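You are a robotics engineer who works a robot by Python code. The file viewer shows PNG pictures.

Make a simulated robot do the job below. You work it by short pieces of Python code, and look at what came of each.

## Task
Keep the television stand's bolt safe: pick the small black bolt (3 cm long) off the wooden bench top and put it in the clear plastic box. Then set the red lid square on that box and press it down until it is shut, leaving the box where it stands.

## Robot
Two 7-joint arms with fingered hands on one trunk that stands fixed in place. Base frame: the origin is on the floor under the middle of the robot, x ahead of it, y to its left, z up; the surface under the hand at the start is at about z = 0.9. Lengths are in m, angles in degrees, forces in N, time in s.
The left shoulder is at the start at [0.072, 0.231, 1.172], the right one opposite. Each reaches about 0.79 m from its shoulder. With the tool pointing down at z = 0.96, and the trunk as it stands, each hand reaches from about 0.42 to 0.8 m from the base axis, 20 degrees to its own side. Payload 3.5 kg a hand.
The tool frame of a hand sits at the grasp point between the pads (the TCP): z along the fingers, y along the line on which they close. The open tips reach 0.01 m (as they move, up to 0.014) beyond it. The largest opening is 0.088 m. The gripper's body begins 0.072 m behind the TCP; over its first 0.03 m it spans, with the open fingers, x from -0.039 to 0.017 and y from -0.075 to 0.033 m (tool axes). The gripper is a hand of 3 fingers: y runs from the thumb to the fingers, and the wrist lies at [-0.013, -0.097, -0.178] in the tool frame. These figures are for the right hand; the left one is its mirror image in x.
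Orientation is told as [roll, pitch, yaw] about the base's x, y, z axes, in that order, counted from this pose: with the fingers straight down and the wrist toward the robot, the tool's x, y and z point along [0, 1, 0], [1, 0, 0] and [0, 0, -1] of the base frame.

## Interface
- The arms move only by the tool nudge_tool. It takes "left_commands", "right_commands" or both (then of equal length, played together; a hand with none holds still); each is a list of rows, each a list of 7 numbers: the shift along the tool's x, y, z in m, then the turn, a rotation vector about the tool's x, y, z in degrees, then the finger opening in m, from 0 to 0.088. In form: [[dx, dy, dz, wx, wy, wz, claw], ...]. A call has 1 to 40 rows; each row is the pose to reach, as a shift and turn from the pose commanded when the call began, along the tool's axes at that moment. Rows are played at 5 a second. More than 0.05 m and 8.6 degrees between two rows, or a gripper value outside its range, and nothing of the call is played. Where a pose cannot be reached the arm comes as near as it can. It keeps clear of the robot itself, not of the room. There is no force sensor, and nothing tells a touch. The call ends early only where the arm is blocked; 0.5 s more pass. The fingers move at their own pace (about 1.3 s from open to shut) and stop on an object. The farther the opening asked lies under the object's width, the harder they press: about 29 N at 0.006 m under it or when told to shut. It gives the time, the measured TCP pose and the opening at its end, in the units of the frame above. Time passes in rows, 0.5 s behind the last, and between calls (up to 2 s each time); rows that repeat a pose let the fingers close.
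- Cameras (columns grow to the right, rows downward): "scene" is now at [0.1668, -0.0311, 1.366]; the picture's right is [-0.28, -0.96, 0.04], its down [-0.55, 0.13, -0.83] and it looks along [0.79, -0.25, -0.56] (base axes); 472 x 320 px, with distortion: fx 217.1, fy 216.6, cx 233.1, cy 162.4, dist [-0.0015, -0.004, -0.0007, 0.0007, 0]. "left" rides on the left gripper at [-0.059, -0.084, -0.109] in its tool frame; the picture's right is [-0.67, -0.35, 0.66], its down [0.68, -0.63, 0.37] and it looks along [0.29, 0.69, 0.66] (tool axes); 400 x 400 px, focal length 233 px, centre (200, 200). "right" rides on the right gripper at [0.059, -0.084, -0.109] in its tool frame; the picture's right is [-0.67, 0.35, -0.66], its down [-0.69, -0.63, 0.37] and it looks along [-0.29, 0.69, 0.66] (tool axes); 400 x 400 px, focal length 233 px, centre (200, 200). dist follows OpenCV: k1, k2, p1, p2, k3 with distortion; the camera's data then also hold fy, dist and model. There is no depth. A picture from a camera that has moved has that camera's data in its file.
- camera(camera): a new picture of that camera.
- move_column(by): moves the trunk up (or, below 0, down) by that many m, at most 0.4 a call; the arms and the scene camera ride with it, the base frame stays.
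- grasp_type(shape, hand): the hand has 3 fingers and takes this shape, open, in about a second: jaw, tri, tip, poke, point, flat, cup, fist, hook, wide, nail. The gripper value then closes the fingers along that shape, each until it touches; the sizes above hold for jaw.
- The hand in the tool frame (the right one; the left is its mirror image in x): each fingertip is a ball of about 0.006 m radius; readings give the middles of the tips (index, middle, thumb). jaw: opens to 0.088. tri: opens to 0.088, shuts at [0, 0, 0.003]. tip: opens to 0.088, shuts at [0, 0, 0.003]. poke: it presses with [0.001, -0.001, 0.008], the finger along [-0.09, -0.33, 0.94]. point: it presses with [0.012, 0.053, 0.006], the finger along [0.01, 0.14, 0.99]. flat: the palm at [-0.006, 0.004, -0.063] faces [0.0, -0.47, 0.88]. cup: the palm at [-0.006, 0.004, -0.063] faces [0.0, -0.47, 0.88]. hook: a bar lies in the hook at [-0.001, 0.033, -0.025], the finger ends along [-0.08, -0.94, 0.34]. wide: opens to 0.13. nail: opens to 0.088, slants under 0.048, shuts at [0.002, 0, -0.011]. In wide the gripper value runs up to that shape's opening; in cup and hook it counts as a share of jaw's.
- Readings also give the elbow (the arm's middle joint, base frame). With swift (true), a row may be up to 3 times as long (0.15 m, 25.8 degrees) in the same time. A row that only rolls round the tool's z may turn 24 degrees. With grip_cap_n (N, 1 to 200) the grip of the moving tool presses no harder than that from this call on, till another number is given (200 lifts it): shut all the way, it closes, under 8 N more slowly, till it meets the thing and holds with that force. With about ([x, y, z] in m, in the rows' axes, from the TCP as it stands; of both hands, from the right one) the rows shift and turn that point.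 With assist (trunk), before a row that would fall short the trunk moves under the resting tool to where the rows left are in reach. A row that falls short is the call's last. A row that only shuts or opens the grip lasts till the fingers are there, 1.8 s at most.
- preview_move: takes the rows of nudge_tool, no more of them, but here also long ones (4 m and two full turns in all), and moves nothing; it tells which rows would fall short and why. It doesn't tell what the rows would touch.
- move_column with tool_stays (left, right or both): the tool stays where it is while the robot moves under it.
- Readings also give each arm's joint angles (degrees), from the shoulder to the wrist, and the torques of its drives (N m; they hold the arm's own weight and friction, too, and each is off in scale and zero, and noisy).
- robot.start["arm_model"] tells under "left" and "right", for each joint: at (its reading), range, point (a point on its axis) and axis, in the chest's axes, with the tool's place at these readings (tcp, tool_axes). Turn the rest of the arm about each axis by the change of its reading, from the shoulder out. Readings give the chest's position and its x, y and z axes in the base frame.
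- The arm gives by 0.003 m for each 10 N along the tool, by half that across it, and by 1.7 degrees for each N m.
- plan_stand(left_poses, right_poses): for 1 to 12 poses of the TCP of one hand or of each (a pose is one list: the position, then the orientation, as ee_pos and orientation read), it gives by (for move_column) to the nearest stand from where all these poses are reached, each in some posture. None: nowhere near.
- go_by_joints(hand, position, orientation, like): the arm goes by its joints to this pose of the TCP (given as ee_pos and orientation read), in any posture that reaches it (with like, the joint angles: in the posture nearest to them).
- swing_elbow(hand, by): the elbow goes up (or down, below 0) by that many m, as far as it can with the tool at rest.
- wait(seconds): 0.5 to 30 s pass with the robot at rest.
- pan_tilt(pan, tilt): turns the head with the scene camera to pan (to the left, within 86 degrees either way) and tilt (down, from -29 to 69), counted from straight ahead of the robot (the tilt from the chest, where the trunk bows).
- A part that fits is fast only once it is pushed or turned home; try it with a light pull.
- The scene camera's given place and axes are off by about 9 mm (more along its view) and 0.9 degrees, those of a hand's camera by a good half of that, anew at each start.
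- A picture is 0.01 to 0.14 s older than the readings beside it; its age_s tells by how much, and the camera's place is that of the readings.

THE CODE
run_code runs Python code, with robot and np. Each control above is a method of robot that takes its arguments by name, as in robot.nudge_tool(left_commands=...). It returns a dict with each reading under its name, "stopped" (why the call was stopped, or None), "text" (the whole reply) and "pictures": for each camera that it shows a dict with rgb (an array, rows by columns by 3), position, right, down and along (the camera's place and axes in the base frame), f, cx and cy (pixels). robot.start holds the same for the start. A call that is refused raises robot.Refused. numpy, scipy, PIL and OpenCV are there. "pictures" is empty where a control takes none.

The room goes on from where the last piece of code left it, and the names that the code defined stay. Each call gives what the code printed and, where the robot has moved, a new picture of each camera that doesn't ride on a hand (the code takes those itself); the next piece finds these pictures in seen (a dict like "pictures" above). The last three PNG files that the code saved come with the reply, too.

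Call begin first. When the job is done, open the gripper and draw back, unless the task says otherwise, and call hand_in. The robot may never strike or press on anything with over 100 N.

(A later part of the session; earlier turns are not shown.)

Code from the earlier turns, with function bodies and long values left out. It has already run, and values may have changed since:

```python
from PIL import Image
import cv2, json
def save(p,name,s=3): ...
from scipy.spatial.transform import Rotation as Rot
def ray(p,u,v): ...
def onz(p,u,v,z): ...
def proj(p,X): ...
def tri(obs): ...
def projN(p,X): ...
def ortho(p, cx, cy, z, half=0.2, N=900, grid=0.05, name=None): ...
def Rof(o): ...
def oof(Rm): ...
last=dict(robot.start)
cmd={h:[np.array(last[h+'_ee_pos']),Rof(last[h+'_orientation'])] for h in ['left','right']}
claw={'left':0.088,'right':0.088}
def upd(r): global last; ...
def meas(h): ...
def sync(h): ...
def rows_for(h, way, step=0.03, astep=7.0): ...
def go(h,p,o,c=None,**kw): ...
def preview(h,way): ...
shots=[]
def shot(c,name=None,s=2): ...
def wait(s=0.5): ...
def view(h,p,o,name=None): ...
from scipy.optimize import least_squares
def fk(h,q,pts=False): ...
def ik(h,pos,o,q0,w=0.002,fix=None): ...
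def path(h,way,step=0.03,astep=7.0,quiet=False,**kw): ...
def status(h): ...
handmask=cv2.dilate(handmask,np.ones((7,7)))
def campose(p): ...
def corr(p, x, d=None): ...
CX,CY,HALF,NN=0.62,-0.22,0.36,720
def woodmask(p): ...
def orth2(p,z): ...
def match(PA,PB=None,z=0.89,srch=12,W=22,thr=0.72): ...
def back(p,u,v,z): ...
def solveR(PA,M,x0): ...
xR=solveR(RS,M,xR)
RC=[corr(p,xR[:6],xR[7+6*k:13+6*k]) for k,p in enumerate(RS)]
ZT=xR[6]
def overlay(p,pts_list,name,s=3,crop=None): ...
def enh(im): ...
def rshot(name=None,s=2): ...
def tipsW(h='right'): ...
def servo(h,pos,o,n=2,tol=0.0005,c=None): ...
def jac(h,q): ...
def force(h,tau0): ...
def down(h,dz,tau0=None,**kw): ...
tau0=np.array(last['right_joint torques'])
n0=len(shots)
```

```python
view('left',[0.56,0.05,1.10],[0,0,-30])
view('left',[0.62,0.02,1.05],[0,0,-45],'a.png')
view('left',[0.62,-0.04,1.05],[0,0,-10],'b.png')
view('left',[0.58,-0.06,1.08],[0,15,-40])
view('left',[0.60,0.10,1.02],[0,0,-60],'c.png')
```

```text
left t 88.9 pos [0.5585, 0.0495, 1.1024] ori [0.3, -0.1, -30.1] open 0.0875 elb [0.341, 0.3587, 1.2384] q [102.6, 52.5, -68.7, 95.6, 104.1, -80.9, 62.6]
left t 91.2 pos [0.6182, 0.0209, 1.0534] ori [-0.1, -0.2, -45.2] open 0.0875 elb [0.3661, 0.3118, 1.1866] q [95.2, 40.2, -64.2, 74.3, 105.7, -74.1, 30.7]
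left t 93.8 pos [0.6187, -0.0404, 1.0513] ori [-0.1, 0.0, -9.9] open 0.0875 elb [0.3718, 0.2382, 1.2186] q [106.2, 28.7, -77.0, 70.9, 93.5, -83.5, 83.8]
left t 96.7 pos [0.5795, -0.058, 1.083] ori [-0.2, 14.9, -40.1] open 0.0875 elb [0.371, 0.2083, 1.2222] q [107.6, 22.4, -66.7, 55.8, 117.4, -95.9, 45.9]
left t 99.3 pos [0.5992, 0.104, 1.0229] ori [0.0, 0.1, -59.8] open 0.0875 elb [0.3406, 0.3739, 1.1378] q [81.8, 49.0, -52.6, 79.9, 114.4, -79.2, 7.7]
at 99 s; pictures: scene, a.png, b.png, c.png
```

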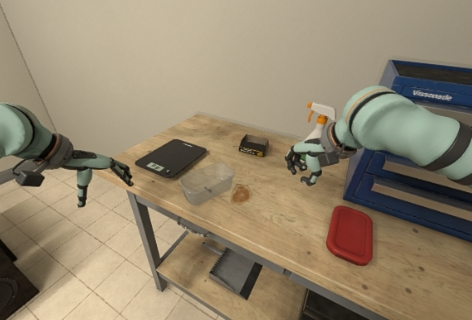

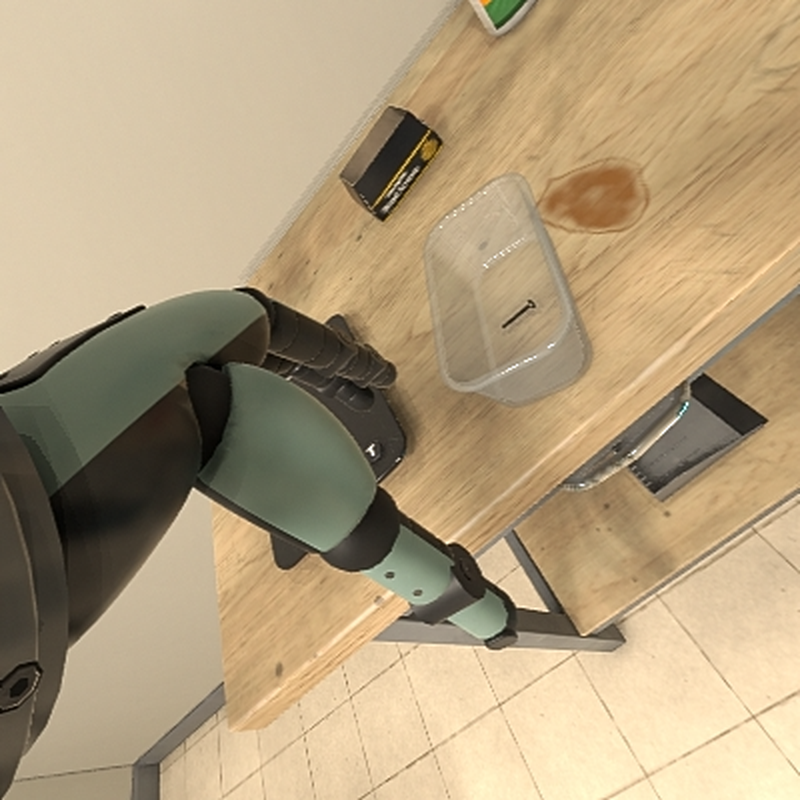

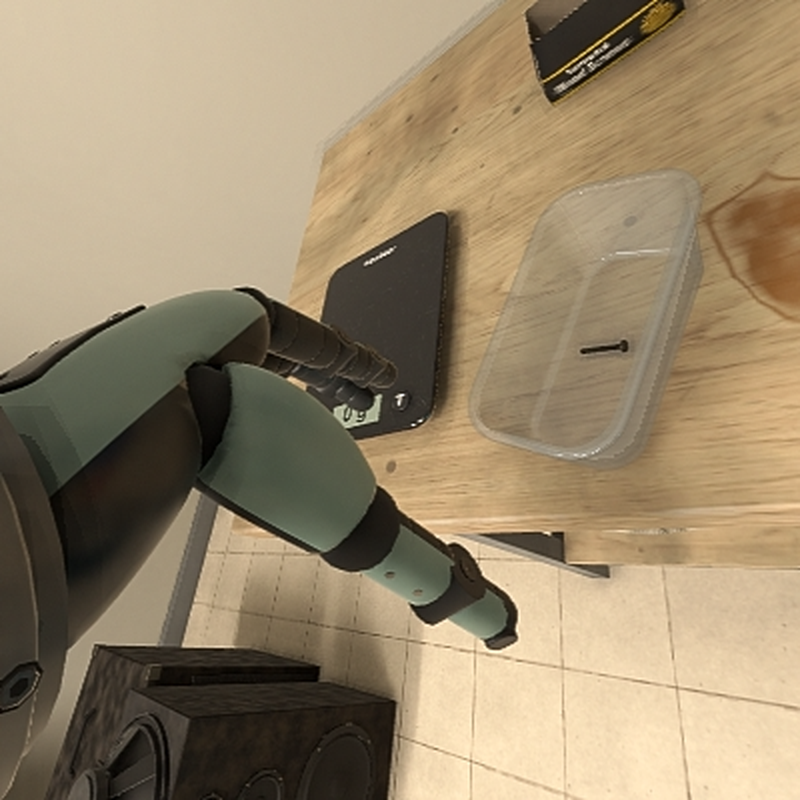

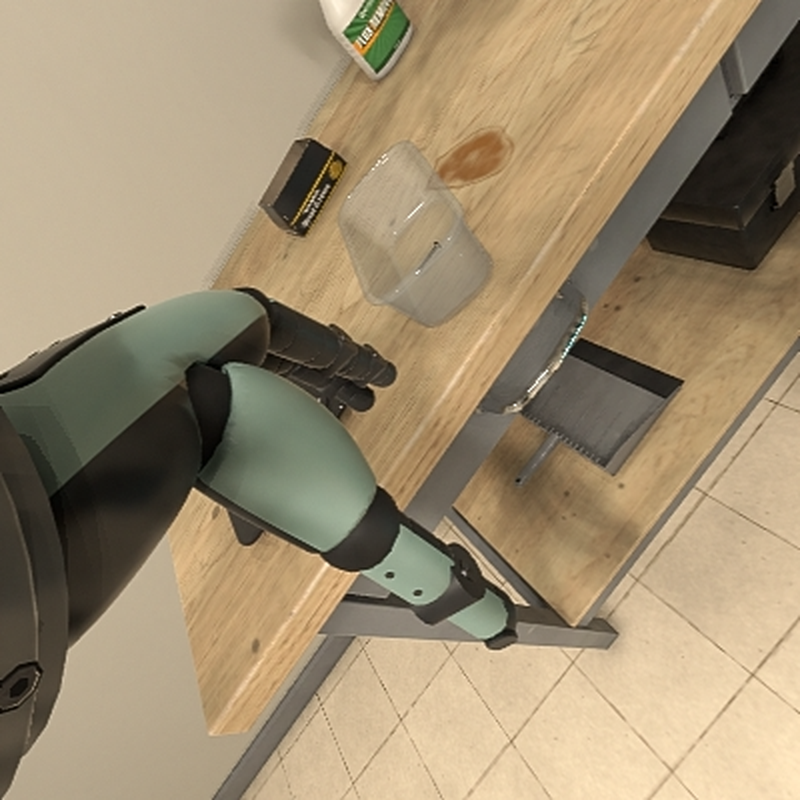

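```python
# reference mosaic
acc=np.zeros((NN,NN));wt=np.zeros((NN,NN))
s_=2*HALF/NN; jj,ii=np.meshgrid(np.arange(NN),np.arange(NN)); XG=np.stack([CX+HALF-(ii+.5)*s_, CY+HALF-(jj+.5)*s_, np.full(ii.shape,ZT)],-1)
for p in RC:
    g,m,u,v=orth2(p,ZT); m=cv2.erode(m,np.ones((17,17)),borderValue=0)
    w=m/np.linalg.norm(XG-p['position'],axis=-1)**4
    acc+=g*w;wt+=w
REF=(acc/np.maximum(wt,1e-9)).astype(np.float32); REFM=(wt>0).astype(np.uint8)
def refmatch(p,srch=8,W=18,thr=0.6,stp=14):
    g,m,u,v=orth2(p,ZT); mm=cv2.erode(m*REFM,np.ones((2*W+7,2*W+7)),borderValue=0); out=[]
    for i in range(W+srch+1,NN-W-srch-1,stp):
        for j in range(W+srch+1,NN-W-srch-1,stp):
            if not mm[i,j]: continue
            c=cv2.matchTemplate(REF[i-W-srch:i+W+srch+1,j-W-srch:j+W+srch+1],g[i-W:i+W+1,j-W:j+W+1],cv2.TM_CCOEFF_NORMED); k=np.unravel_index(c.argmax(),c.shape)
            if c[k]<thr or min(k)==0 or max(k)==2*srch: continue
            w=c[k[0]-1:k[0]+2,k[1]-1:k[1]+2].astype(float)
            gr=np.array([w[2,1]-w[0,1],w[1,2]-w[1,0]])/2; hxy=(w[2,2]+w[0,0]-w[0,2]-w[2,0])/4
            H=np.array([[w[2,1]+w[0,1]-2*w[1,1],hxy],[hxy,w[1,2]+w[1,0]-2*w[1,1]]])
            if np.linalg.eigvalsh(-H)[0]<0.01: continue
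            d=-np.linalg.solve(H,gr)
            if np.abs(d).max()>1: continue
            out.append([u[i,j],v[i,j],CX+HALF-(i+k[0]-srch+d[0]+.5)*s_,CY+HALF-(j+k[1]-srch+d[1]+.5)*s_,ZT])
    return np.array(out).reshape(-1,5)
def reg(PA,x0,free_mount=False,srch=8,verbose=True):
    Ms=[refmatch(corr(p,x0),srch) for p in PA]; n=len(PA)
    def f(x):
        e=[]
        for k in range(n):
            if len(Ms[k]):
                u,v=projN(corr(PA[k],x0+x[:6],x[6+6*k:12+6*k]),Ms[k][:,2:]); e+= [(u-Ms[k][:,0])/0.4,(v-Ms[k][:,1])/0.4]
        e=np.concatenate(e) if e else np.zeros(0); e=e/np.sqrt(np.sqrt(1+e**2))
        d=x[6:].reshape(n,6); sm=1 if free_mount else 0.05
        return np.r_[e*0.6,x[:3]/(0.006*sm),x[3:6]/(0.012*sm),(d[:,:3]/0.0005).ravel(),(d[:,3:]/0.0018).ravel()]
    s=least_squares(f,np.zeros(6+6*n),x_scale=0.001); x=s.x
    if verbose: print('n',[len(m) for m in Ms],'mount',(x0+x[:6])*1000,'med',np.median(np.abs(s.fun[:-6-6*n])) if sum(len(m) for m in Ms) else None)
    return x0+x[:6],[corr(PA[k],x0+x[:6],x[6+6*k:12+6*k]) for k in range(n)]
LS=[p for p in shots if p['cam']=='left']
xL,LC=reg(LS,np.zeros(6),True,srch=18)
xL,LC=reg(LS,xL,True,srch=6)
RS2=[p for p in shots[n0-1:] if p['cam']=='right'][:4]
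_,RC2=reg(RS2,xR[:6])
def rrect(cx,cy,ang,a,b,r,z,n=12,ns=14):
    # a: half width (along ang), b: half length ; returns points and outward normals
    P=[];Nn=[]
    for q,(sx,sy) in enumerate([(1,1),(-1,1),(-1,-1),(1,-1)]):
        t=np.radians(90*q+np.linspace(0,90,n)); nn=np.stack([np.cos(t),np.sin(t)],1)
        arc=np.array([sx*(a-r),sy*(b-r)])+r*nn; P.append(arc);Nn.append(nn)
        sx2,sy2=[(1,1),(-1,1),(-1,-1),(1,-1)][(q+1)%4]
        nxt=np.array([sx2*(a-r),sy2*(b-r)])+r*nn[-1]; m=ns if q%2==0 else 2*ns
        P.append(arc[-1]+(nxt-arc[-1])*np.linspace(0,1,m+2)[1:-1,None]); Nn.append(np.repeat(nn[-1:],m,0))
    P=np.vstack(P);Nn=np.vstack(Nn); c,s=np.cos(np.radians(ang)),np.sin(np.radians(ang)); Rm=np.array([[c,-s],[s,c]])
    return np.c_[P@Rm.T+[cx,cy],np.full(len(P),z)],np.c_[Nn@Rm.T,np.zeros(len(P))]
BV=RC2+LC[-4:-1]+[RC[7],RC[8],RC[9],RC[6]]
def satimg(p):
    g=p['rgb'].astype(np.float32); return (g[...,0]-g[...,2])/(g.sum(-1)/3+5)
def fitrim(views,x,iters=4,rng=4):
    for it in range(iters):
        obs=[]
        for p in views:
            P,Nn=rrect(*x); u,v=projN(p,P); u2,v2=projN(p,P+Nn*0.001)
            tu,tv=np.gradient(u),np.gradient(v); nu,nv=tv,-tu; l=np.hypot(nu,nv)+1e-9; nu/=l;nv/=l
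            sg=np.sign(nu*(u2-u)+nv*(v2-v)); nu*=sg;nv*=sg
            view_=p['position']-P; facing=(view_*Nn).sum(1)/(view_[:,2])
            t=np.arange(-rng-3,rng+3.01,0.25)
            U=(u[:,None]+nu[:,None]*t).astype(np.float32);V=(v[:,None]+nv[:,None]*t).astype(np.float32)
            prof=cv2.remap(cv2.GaussianBlur(satimg(p),(0,0),0.7),U,V,cv2.INTER_LINEAR)
            wm=cv2.remap(woodmask(p),U,V,cv2.INTER_NEAREST)
            d=np.gradient(prof,axis=1)[:,12:-12]; k=d.argmax(1); tt=t[12:-12][k]
            ok=(facing<0.05)&(wm[:,-1]>0)&(u>4)&(u<395)&(v>4)&(v<395)&(d.max(1)>0.006)&(k>0)&(k<d.shape[1]-1)&(prof[:,0]>0.12)
            hm=handmask if p['cam']=='right' else handmask[:,::-1]
            ok&=hm[np.clip(v,0,399).astype(int),np.clip(u,0,399).astype(int)]==0
            obs.append((p,ok,u+nu*tt,v+nv*tt,nu,nv))
        def f(y):
            P,_=rrect(*y); e=[]
            for p,ok,uo,vo,nu,nv in obs:
                u,v=projN(p,P); e.append(((u-uo)*nu+(v-vo)*nv)[ok])
            return np.concatenate(e)
        s=least_squares(f,x,loss='soft_l1',f_scale=0.4,x_scale=[.001,.001,.5,.001,.001,.001,.001]); x=s.x
        print(x,len(s.fun),np.median(np.abs(s.fun)))
    return x
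box=fitrim(BV,np.array([0.685,-0.133,23,0.044,0.084,0.022,0.958]))
ims=[overlay(p,[(rrect(*box)[0],(255,0,0),'dot')],None,s=2) for p in BV[:8]]
Image.fromarray(np.vstack([np.hstack(ims[:2]),np.hstack(ims[2:4])])).save('a.png')
Image.fromarray(np.vstack([np.hstack(ims[4:6]),np.hstack(ims[6:8])])).save('b.png')
```

```text
n [99, 91, 73, 238, 335, 146, 356, 208] mount [-3.1615  5.8041 -7.4606  2.4588 -3.8816 -3.1342] med 0.1554377817203665
n [96, 76, 65, 224, 331, 143, 361, 210] mount [-2.9799  5.7719 -7.5094  2.3189 -4.1857 -3.3855] med 0.14622440730369424
n [174, 114, 48, 73] mount [ 3.1077 -3.1673  6.7479 14.0101  0.0997  0.6042] med 0.16686323725557897
[ 0.6837 -0.1327 22.7082  0.0449  0.0808  0.0265  0.9605] 696 0.3417982692637283
[ 0.6837 -0.1327 22.7743  0.0449  0.0806  0.0255  0.9606] 733 0.31362736569739297
[ 0.6837 -0.1327 22.7371  0.0449  0.0806  0.0255  0.9606] 731 0.2700783876493895
[ 0.6836 -0.1327 22.7532  0.0449  0.0806  0.0255  0.9606] 730 0.26432464824634383
at 99 s; pictures: a.png, b.png
```

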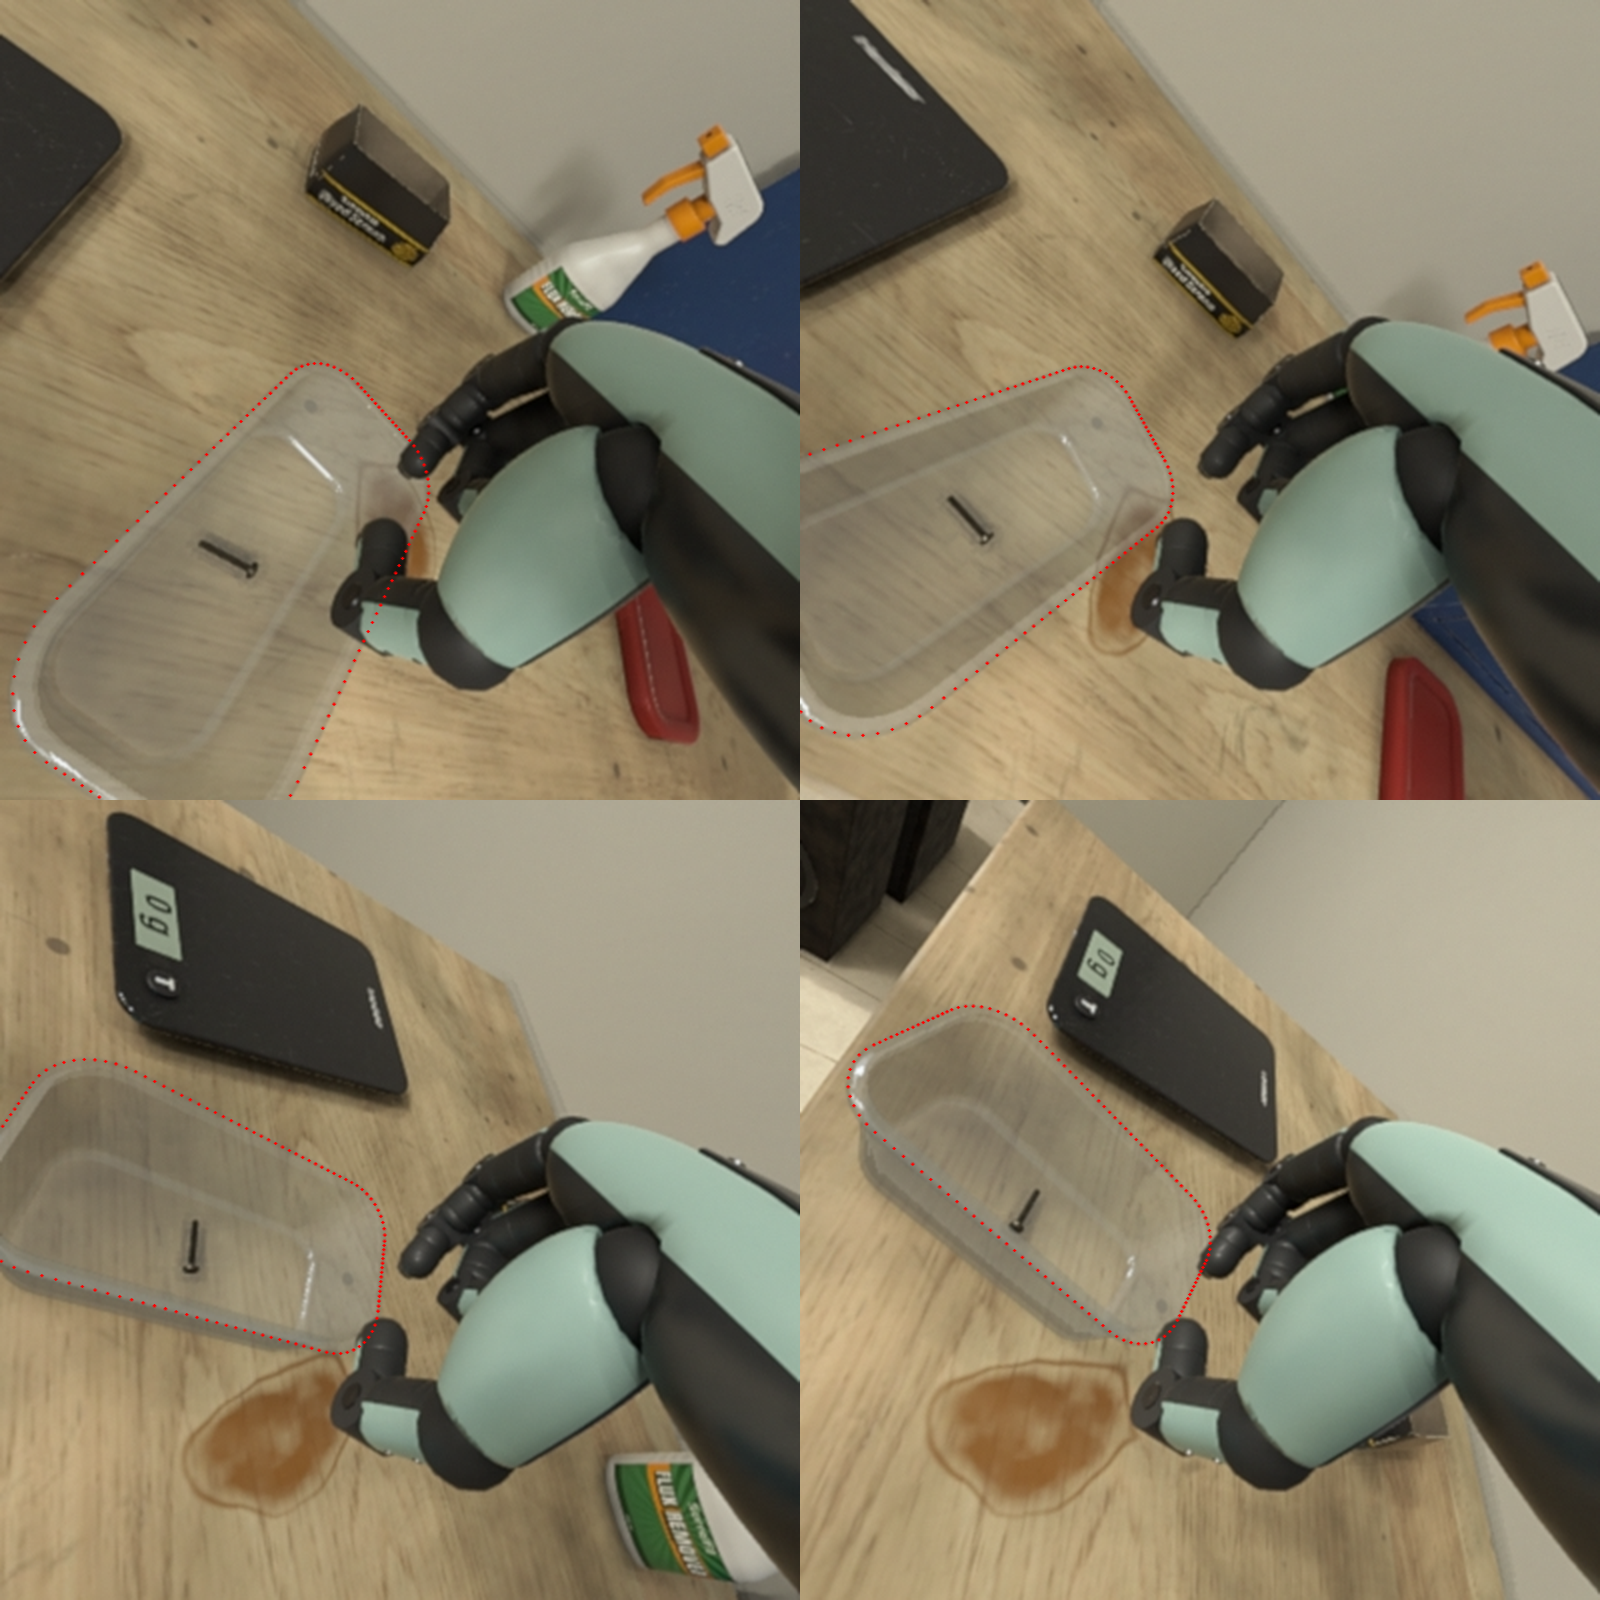

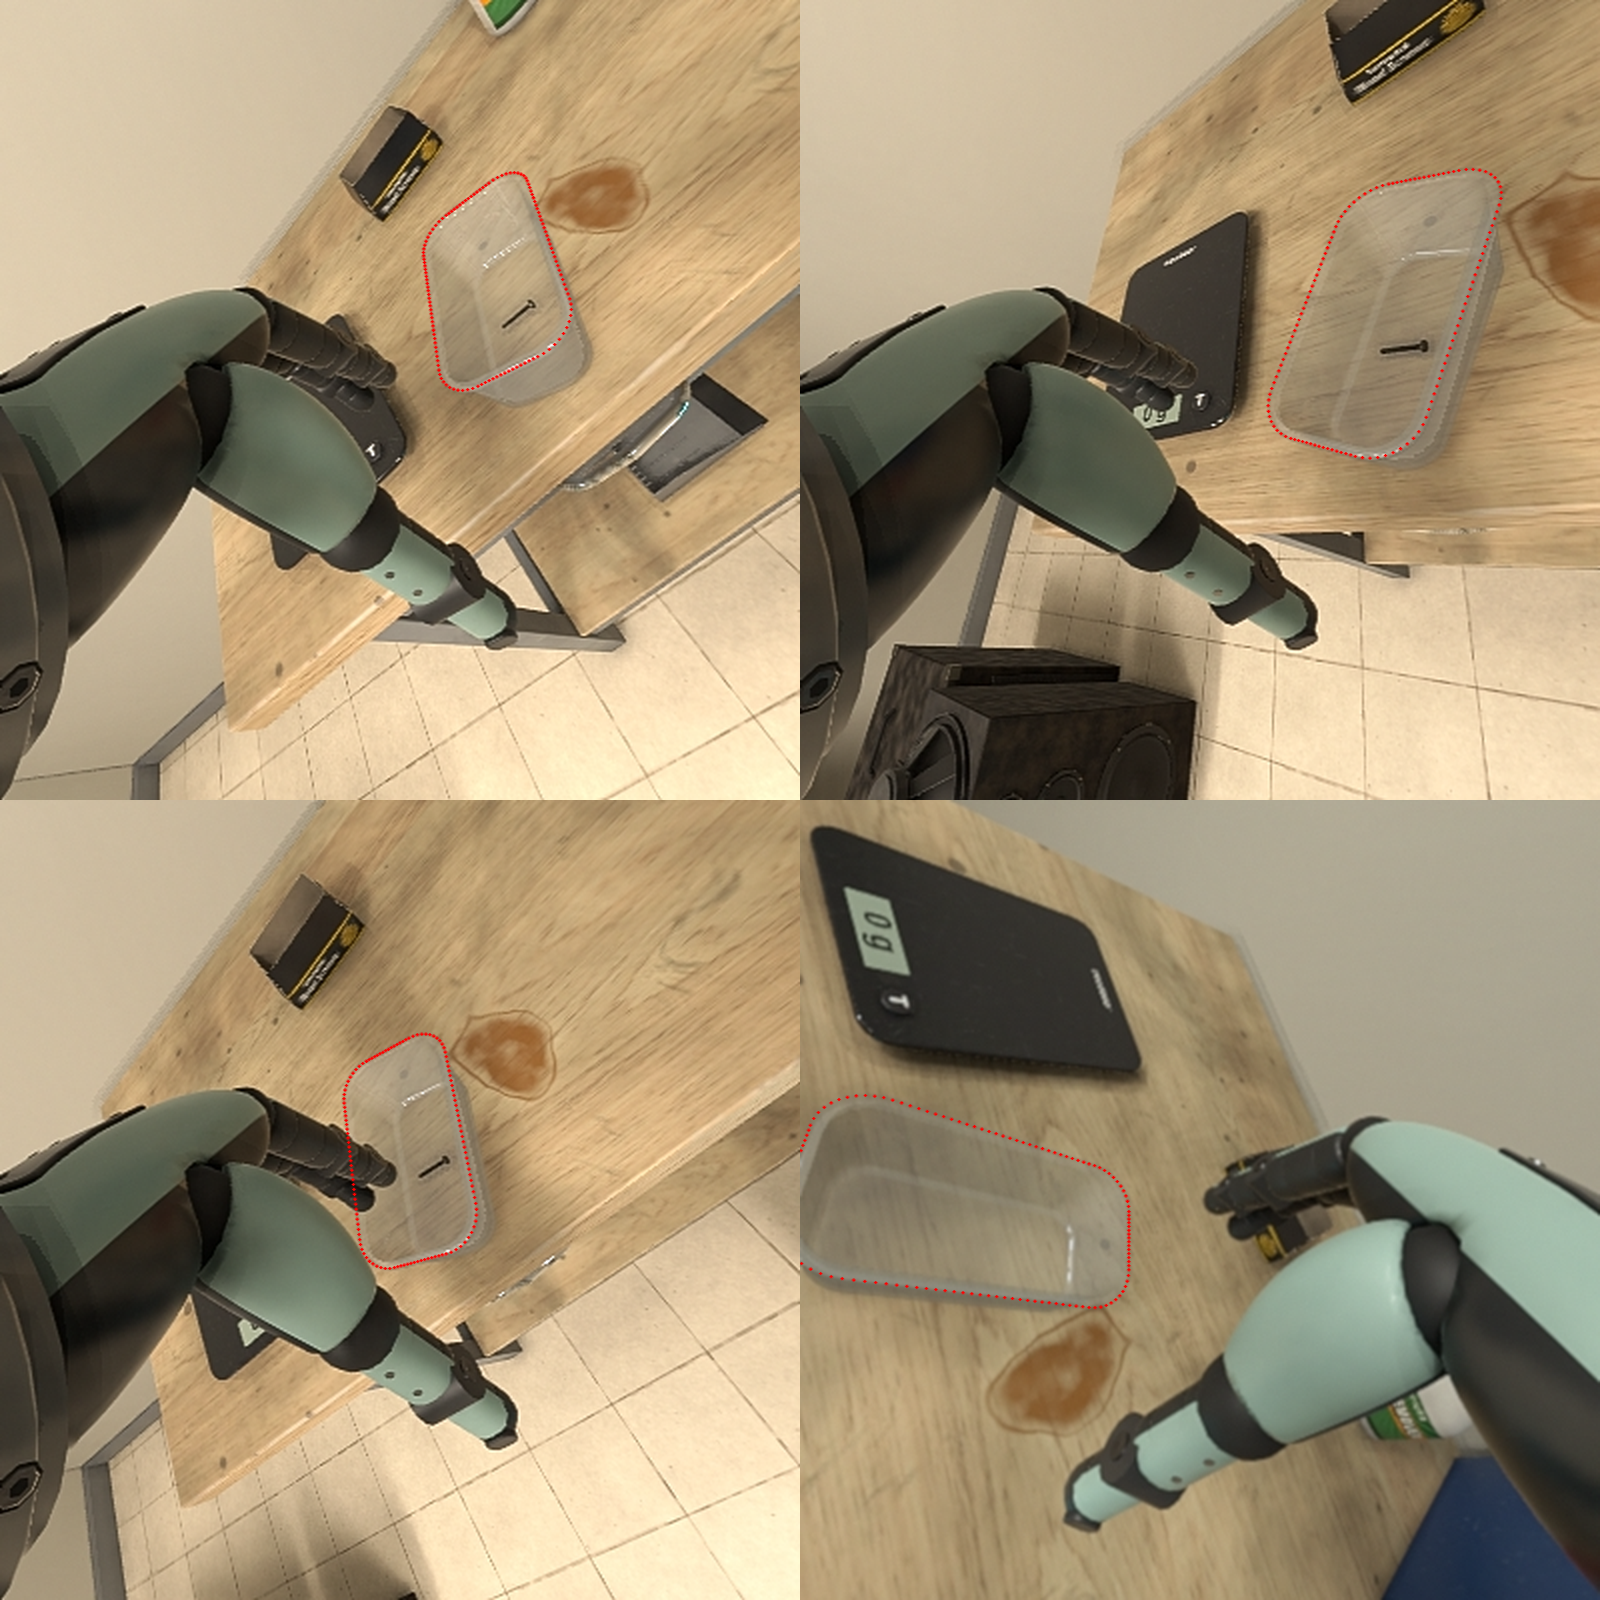

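```python
r=upd(robot.grasp_type(shape='wide',hand='right')); claw['right']=0.13; status('right'); print(last['right_fingertips'])
r=preview('right',[([0.42,-0.40,1.03],[0,0,0],0.13),([0.39,-0.47,1.03],[0,0,30],0.13),([0.441,-0.455,1.0],[0,0,45],0.13),([0.441,-0.455,0.9],[0,0,45],0.13)])
n1=len(shots)
view('right',[0.46,-0.36,1.0],[0,0,-30],'a.png')
```

```text
right t 100.2 pos [0.4987, -0.3009, 1.0611] ori [0.3, 0.2, 10.3] open 0.1281 elb [0.1917, -0.5132, 1.1694] q [56.9, 85.4, -29.3, 116.9, 103.2, -87.4, 62.8]
[[0.0042, 0.0693, -0.0115], [-0.0084, 0.065, -0.0081], [0.0007, -0.0697, -0.011]]
every row is in reach
right fingertips at the last pose, as now bent (base frame): [[0.486, -0.403, 0.912], [0.493, -0.415, 0.909], [0.392, -0.504, 0.911]]
right t 103.1 pos [0.4601, -0.359, 0.9994] ori [0.1, 0.2, -30.2] open 0.1298 elb [0.1637, -0.5231, 1.1828] q [52.6, 92.4, -39.0, 127.6, 90.9, -100.2, 114.3]
at 103 s; pictures: scene, a.png
```

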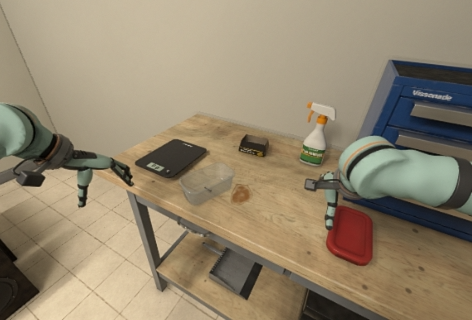

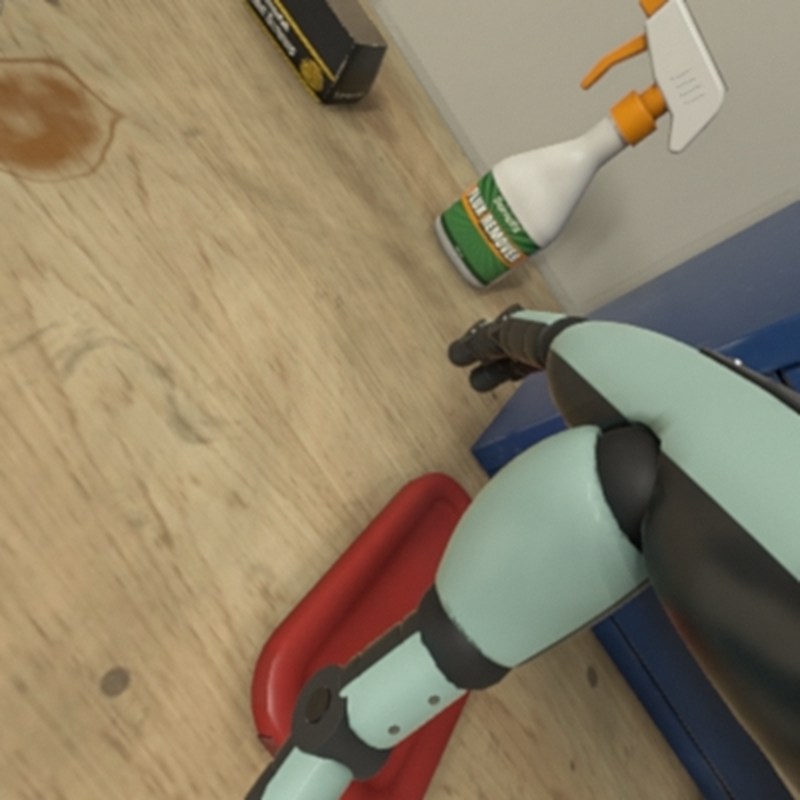

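```python
r=upd(robot.swing_elbow(hand='right',by=-0.07)); status('right')
view('right',[0.43,-0.43,1.02],[0,0,20],'a.png')
view('right',[0.41,-0.48,1.02],[0,0,45],'b.png')
view('right',[0.441,-0.455,0.98],[0,0,45],'c.png')
```

```text
right t 104.2 pos [0.4592, -0.3597, 1.0003] ori [0.1, 0.2, -30.2] open 0.1298 elb [0.1697, -0.5206, 1.1127] q [36.8, 79.8, -15.6, 126.9, 94.0, -118.0, 115.1]
right t 107.0 pos [0.43, -0.4311, 1.0211] ori [0.1, 0.0, 20.1] open 0.1298 elb [0.1007, -0.5269, 1.0551] q [10.3, 70.3, 25.5, 112.7, 112.8, -102.5, 30.7]
right t 108.8 pos [0.4099, -0.4797, 1.0206] ori [0.3, -0.2, 45.1] open 0.1298 elb [0.102, -0.5254, 1.0548] q [11.3, 70.2, 29.4, 96.1, 134.8, -115.7, 0.8]
right t 110.2 pos [0.4396, -0.4542, 0.9784] ori [0.3, -0.2, 45.1] open 0.1298 elb [0.1242, -0.5136, 1.0244] q [16.3, 64.3, 21.8, 96.7, 125.4, -111.1, -0.7]
at 110 s; pictures: scene, a.png, b.png, c.png
```

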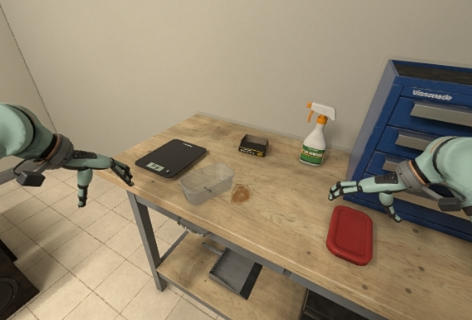

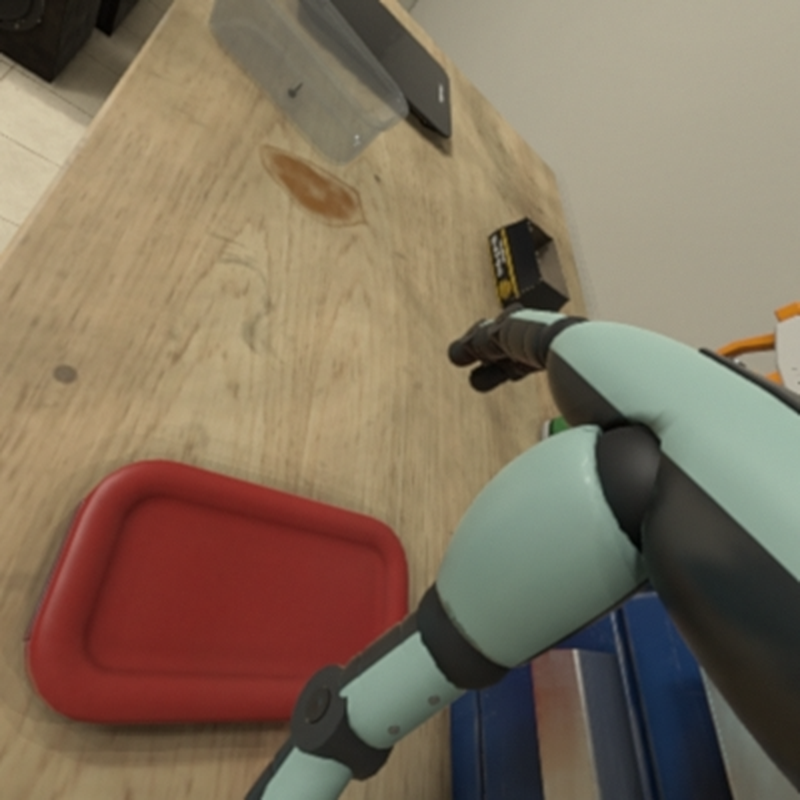

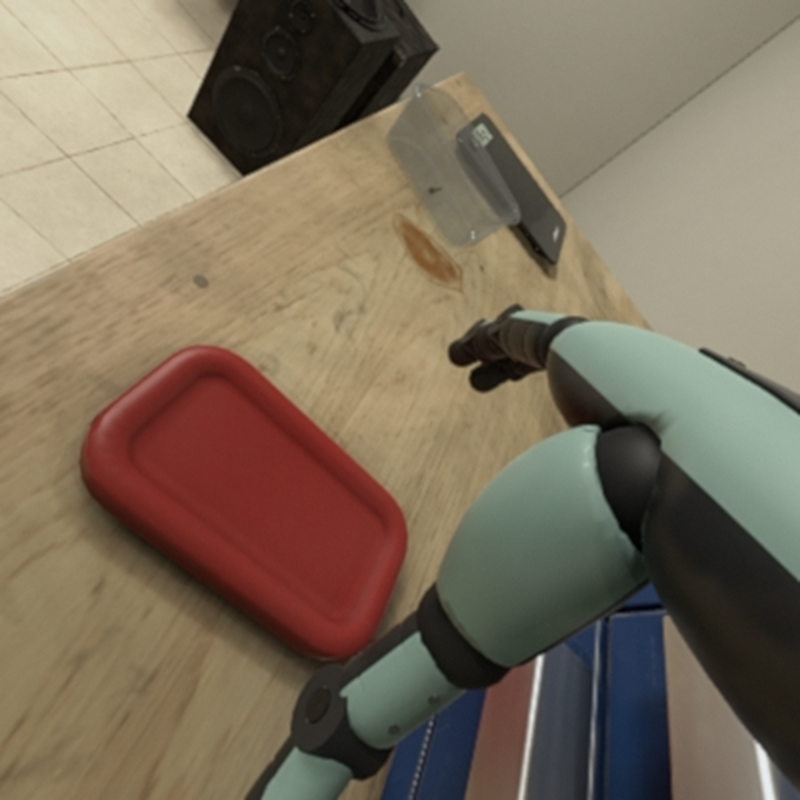

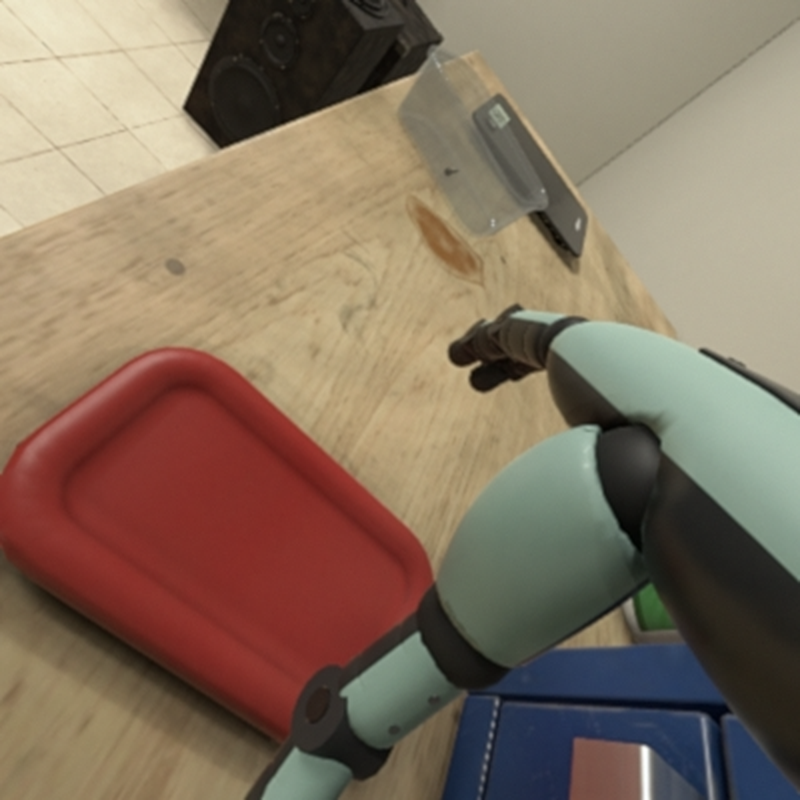

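```python
def redness(p):
    g=p['rgb'].astype(np.float32); return (g[...,0]-g[...,1])/(g[...,0]+g[...,1]+5)
def lidcontour(p,thr=None):
    r=cv2.resize(redness(p),None,fx=4,fy=4,interpolation=cv2.INTER_CUBIC)
    m=(r>0.30).astype(np.uint8); m=cv2.morphologyEx(m,cv2.MORPH_OPEN,np.ones((5,5)))
    g=cv2.resize(p['rgb'],None,fx=4,fy=4,interpolation=cv2.INTER_CUBIC).astype(np.float32)
    m&=((g[...,1]-g[...,2])/(g[...,0]+5)<0.17).astype(np.uint8)
    cs,_=cv2.findContours(m,cv2.RETR_EXTERNAL,cv2.CHAIN_APPROX_NONE); c=max(cs,key=cv2.contourArea)[:,0].astype(float)
    from scipy.ndimage import gaussian_filter1d as gf
    cs_=gf(c,10,axis=0,mode='wrap'); t=np.roll(cs_,-3,0)-np.roll(cs_,3,0); n=np.stack([t[:,1],-t[:,0]],1); n/=np.linalg.norm(n,axis=1)[:,None]+1e-9
    if ((c-c.mean(0))*n).sum()<0: n=-n
    c=(gf(c,2,axis=0,mode='wrap')+.5)/4-.5; c=c[::10]; n=n[::10]
    # subpixel: half level in green channel
    tt=np.arange(-4,4.01,0.25); U=(c[:,:1]+n[:,:1]*tt).astype(np.float32);V=(c[:,1:]+n[:,1:]*tt).astype(np.float32)
    G=cv2.remap(p['rgb'][...,1].astype(np.float32),U,V,cv2.INTER_CUBIC); rr=cv2.remap(redness(p),U,V,cv2.INTER_LINEAR)
    d=np.gradient(gf(G,2,axis=1),axis=1)[:,8:-8]; k=d.argmax(1); c=c+n*tt[8:-8][k][:,None]
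    out=cv2.remap(p['rgb'].astype(np.float32),U[:,-1:],V[:,-1:],cv2.INTER_LINEAR)[:,0]
    H,W=p['rgb'].shape[:2]
    ok=(c[:,0]>5)&(c[:,0]<W-6)&(c[:,1]>5)&(c[:,1]<H-6)&(out[:,0]>out[:,1]*1.03)&(out[:,1]>out[:,2]*1.08)&(out[:,1]>55)&(k>0)&(k<d.shape[1]-1)
    return c[ok],n[ok]
def lidpts(sh):
    a,b,r,h,e,f_=sh; P=[]
    for t in np.radians([0,15,30,45,60,75,90]):
        ins=e*(1-np.cos(t)); P.append(rrect(0,0,0,a-ins,b-ins,r-ins,h-f_+f_*np.sin(t),n=16,ns=0)[0])
    P.append(rrect(0,0,0,a,b,r,0,n=16,ns=0)[0])
    return np.vstack(P)
def place(P,pose): # x,y,z,rx,ry,yaw
    return P@Rot.from_euler('xyz',pose[3:],degrees=True).as_matrix().T+pose[:3]
def silres(p,cn,P):
    c,n=cn; u,v=projN(p,P); H=cv2.convexHull(np.stack([u,v],1).astype(np.float32),returnPoints=False)[:,0]
    Q=np.stack([u,v],1)[H]; E=np.roll(Q,-1,0)-Q; Nn=np.stack([E[:,1],-E[:,0]],1); Nn/=np.linalg.norm(Nn,axis=1)[:,None]+1e-12
    if ((Q-Q.mean(0))*Nn).sum()<0: Nn=-Nn
    return (c@Nn.T-(Q*Nn).sum(1)).max(1)
LV_raw=[p for p in shots[n1:] if p['cam']=='right']
_,LV=reg(LV_raw,xR[:6]); LV=LV+[RC[0],RC[3],RC[14],RC[15]]+RC2[:2]
CN=[lidcontour(p) for p in LV]; print([len(c[0]) for c in CN])
def f(x):
    P=place(lidpts(x[3:]),np.array([x[0],x[1],ZT,0,0,x[2]]))
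    return np.r_[np.concatenate([silres(p,cn,P) for p,cn in zip(LV,CN)]),(x[7]-0.006)/0.002,(x[8]-0.006)/0.002]
s=least_squares(f,[0.441,-0.454,45,0.05,0.086,0.03,0.015,0.006,0.006],loss='soft_l1',f_scale=0.3,x_scale=[.001,.001,.5]+[.001]*6); lx=s.x
print(lx,np.median(np.abs(s.fun)))
lidsh=lx[3:]; lid0=np.array([lx[0],lx[1],ZT,0,0,lx[2]])
def drawlid(p,pose,cn=None,s=2,extra=[]):
    a,b,r,h,e,f_=lidsh
    cl=lambda P: np.vstack([P,P[:1]])
    im=overlay(p,[(cl(place(rrect(0,0,0,a,b,r,0)[0],pose)),(0,255,0),'line'),(cl(place(rrect(0,0,0,a-e,b-e,r-e,h)[0],pose)),(0,255,255),'line')]+extra,None,s=s)
    if cn is not None:
        for x in cn[0]: cv2.circle(im,(int((x[0]+.5)*s),int((x[1]+.5)*s)),1,(255,255,0),-1)
    return im
ims=[drawlid(p,lid0,cn) for p,cn in zip(LV,CN)]
Image.fromarray(np.vstack([np.hstack(ims[:2]),np.hstack(ims[2:4])])).save('a.png')
Image.fromarray(np.vstack([np.hstack(ims[6:8]),np.hstack(ims[8:10])])).save('b.png')
```

```text
n [363, 348, 166, 166] mount [ 3.3407 -3.7034  7.0147 13.6544  0.1954  0.9262] med 0.11312990852487069
[93, 159, 108, 108, 109, 62, 124, 140, 60, 57]
[ 0.4389 -0.4527 44.8726  0.0488  0.0835  0.0285  0.0154  0.0063  0.0011] 0.2734631140979218
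at 110 s; pictures: a.png, b.png
```

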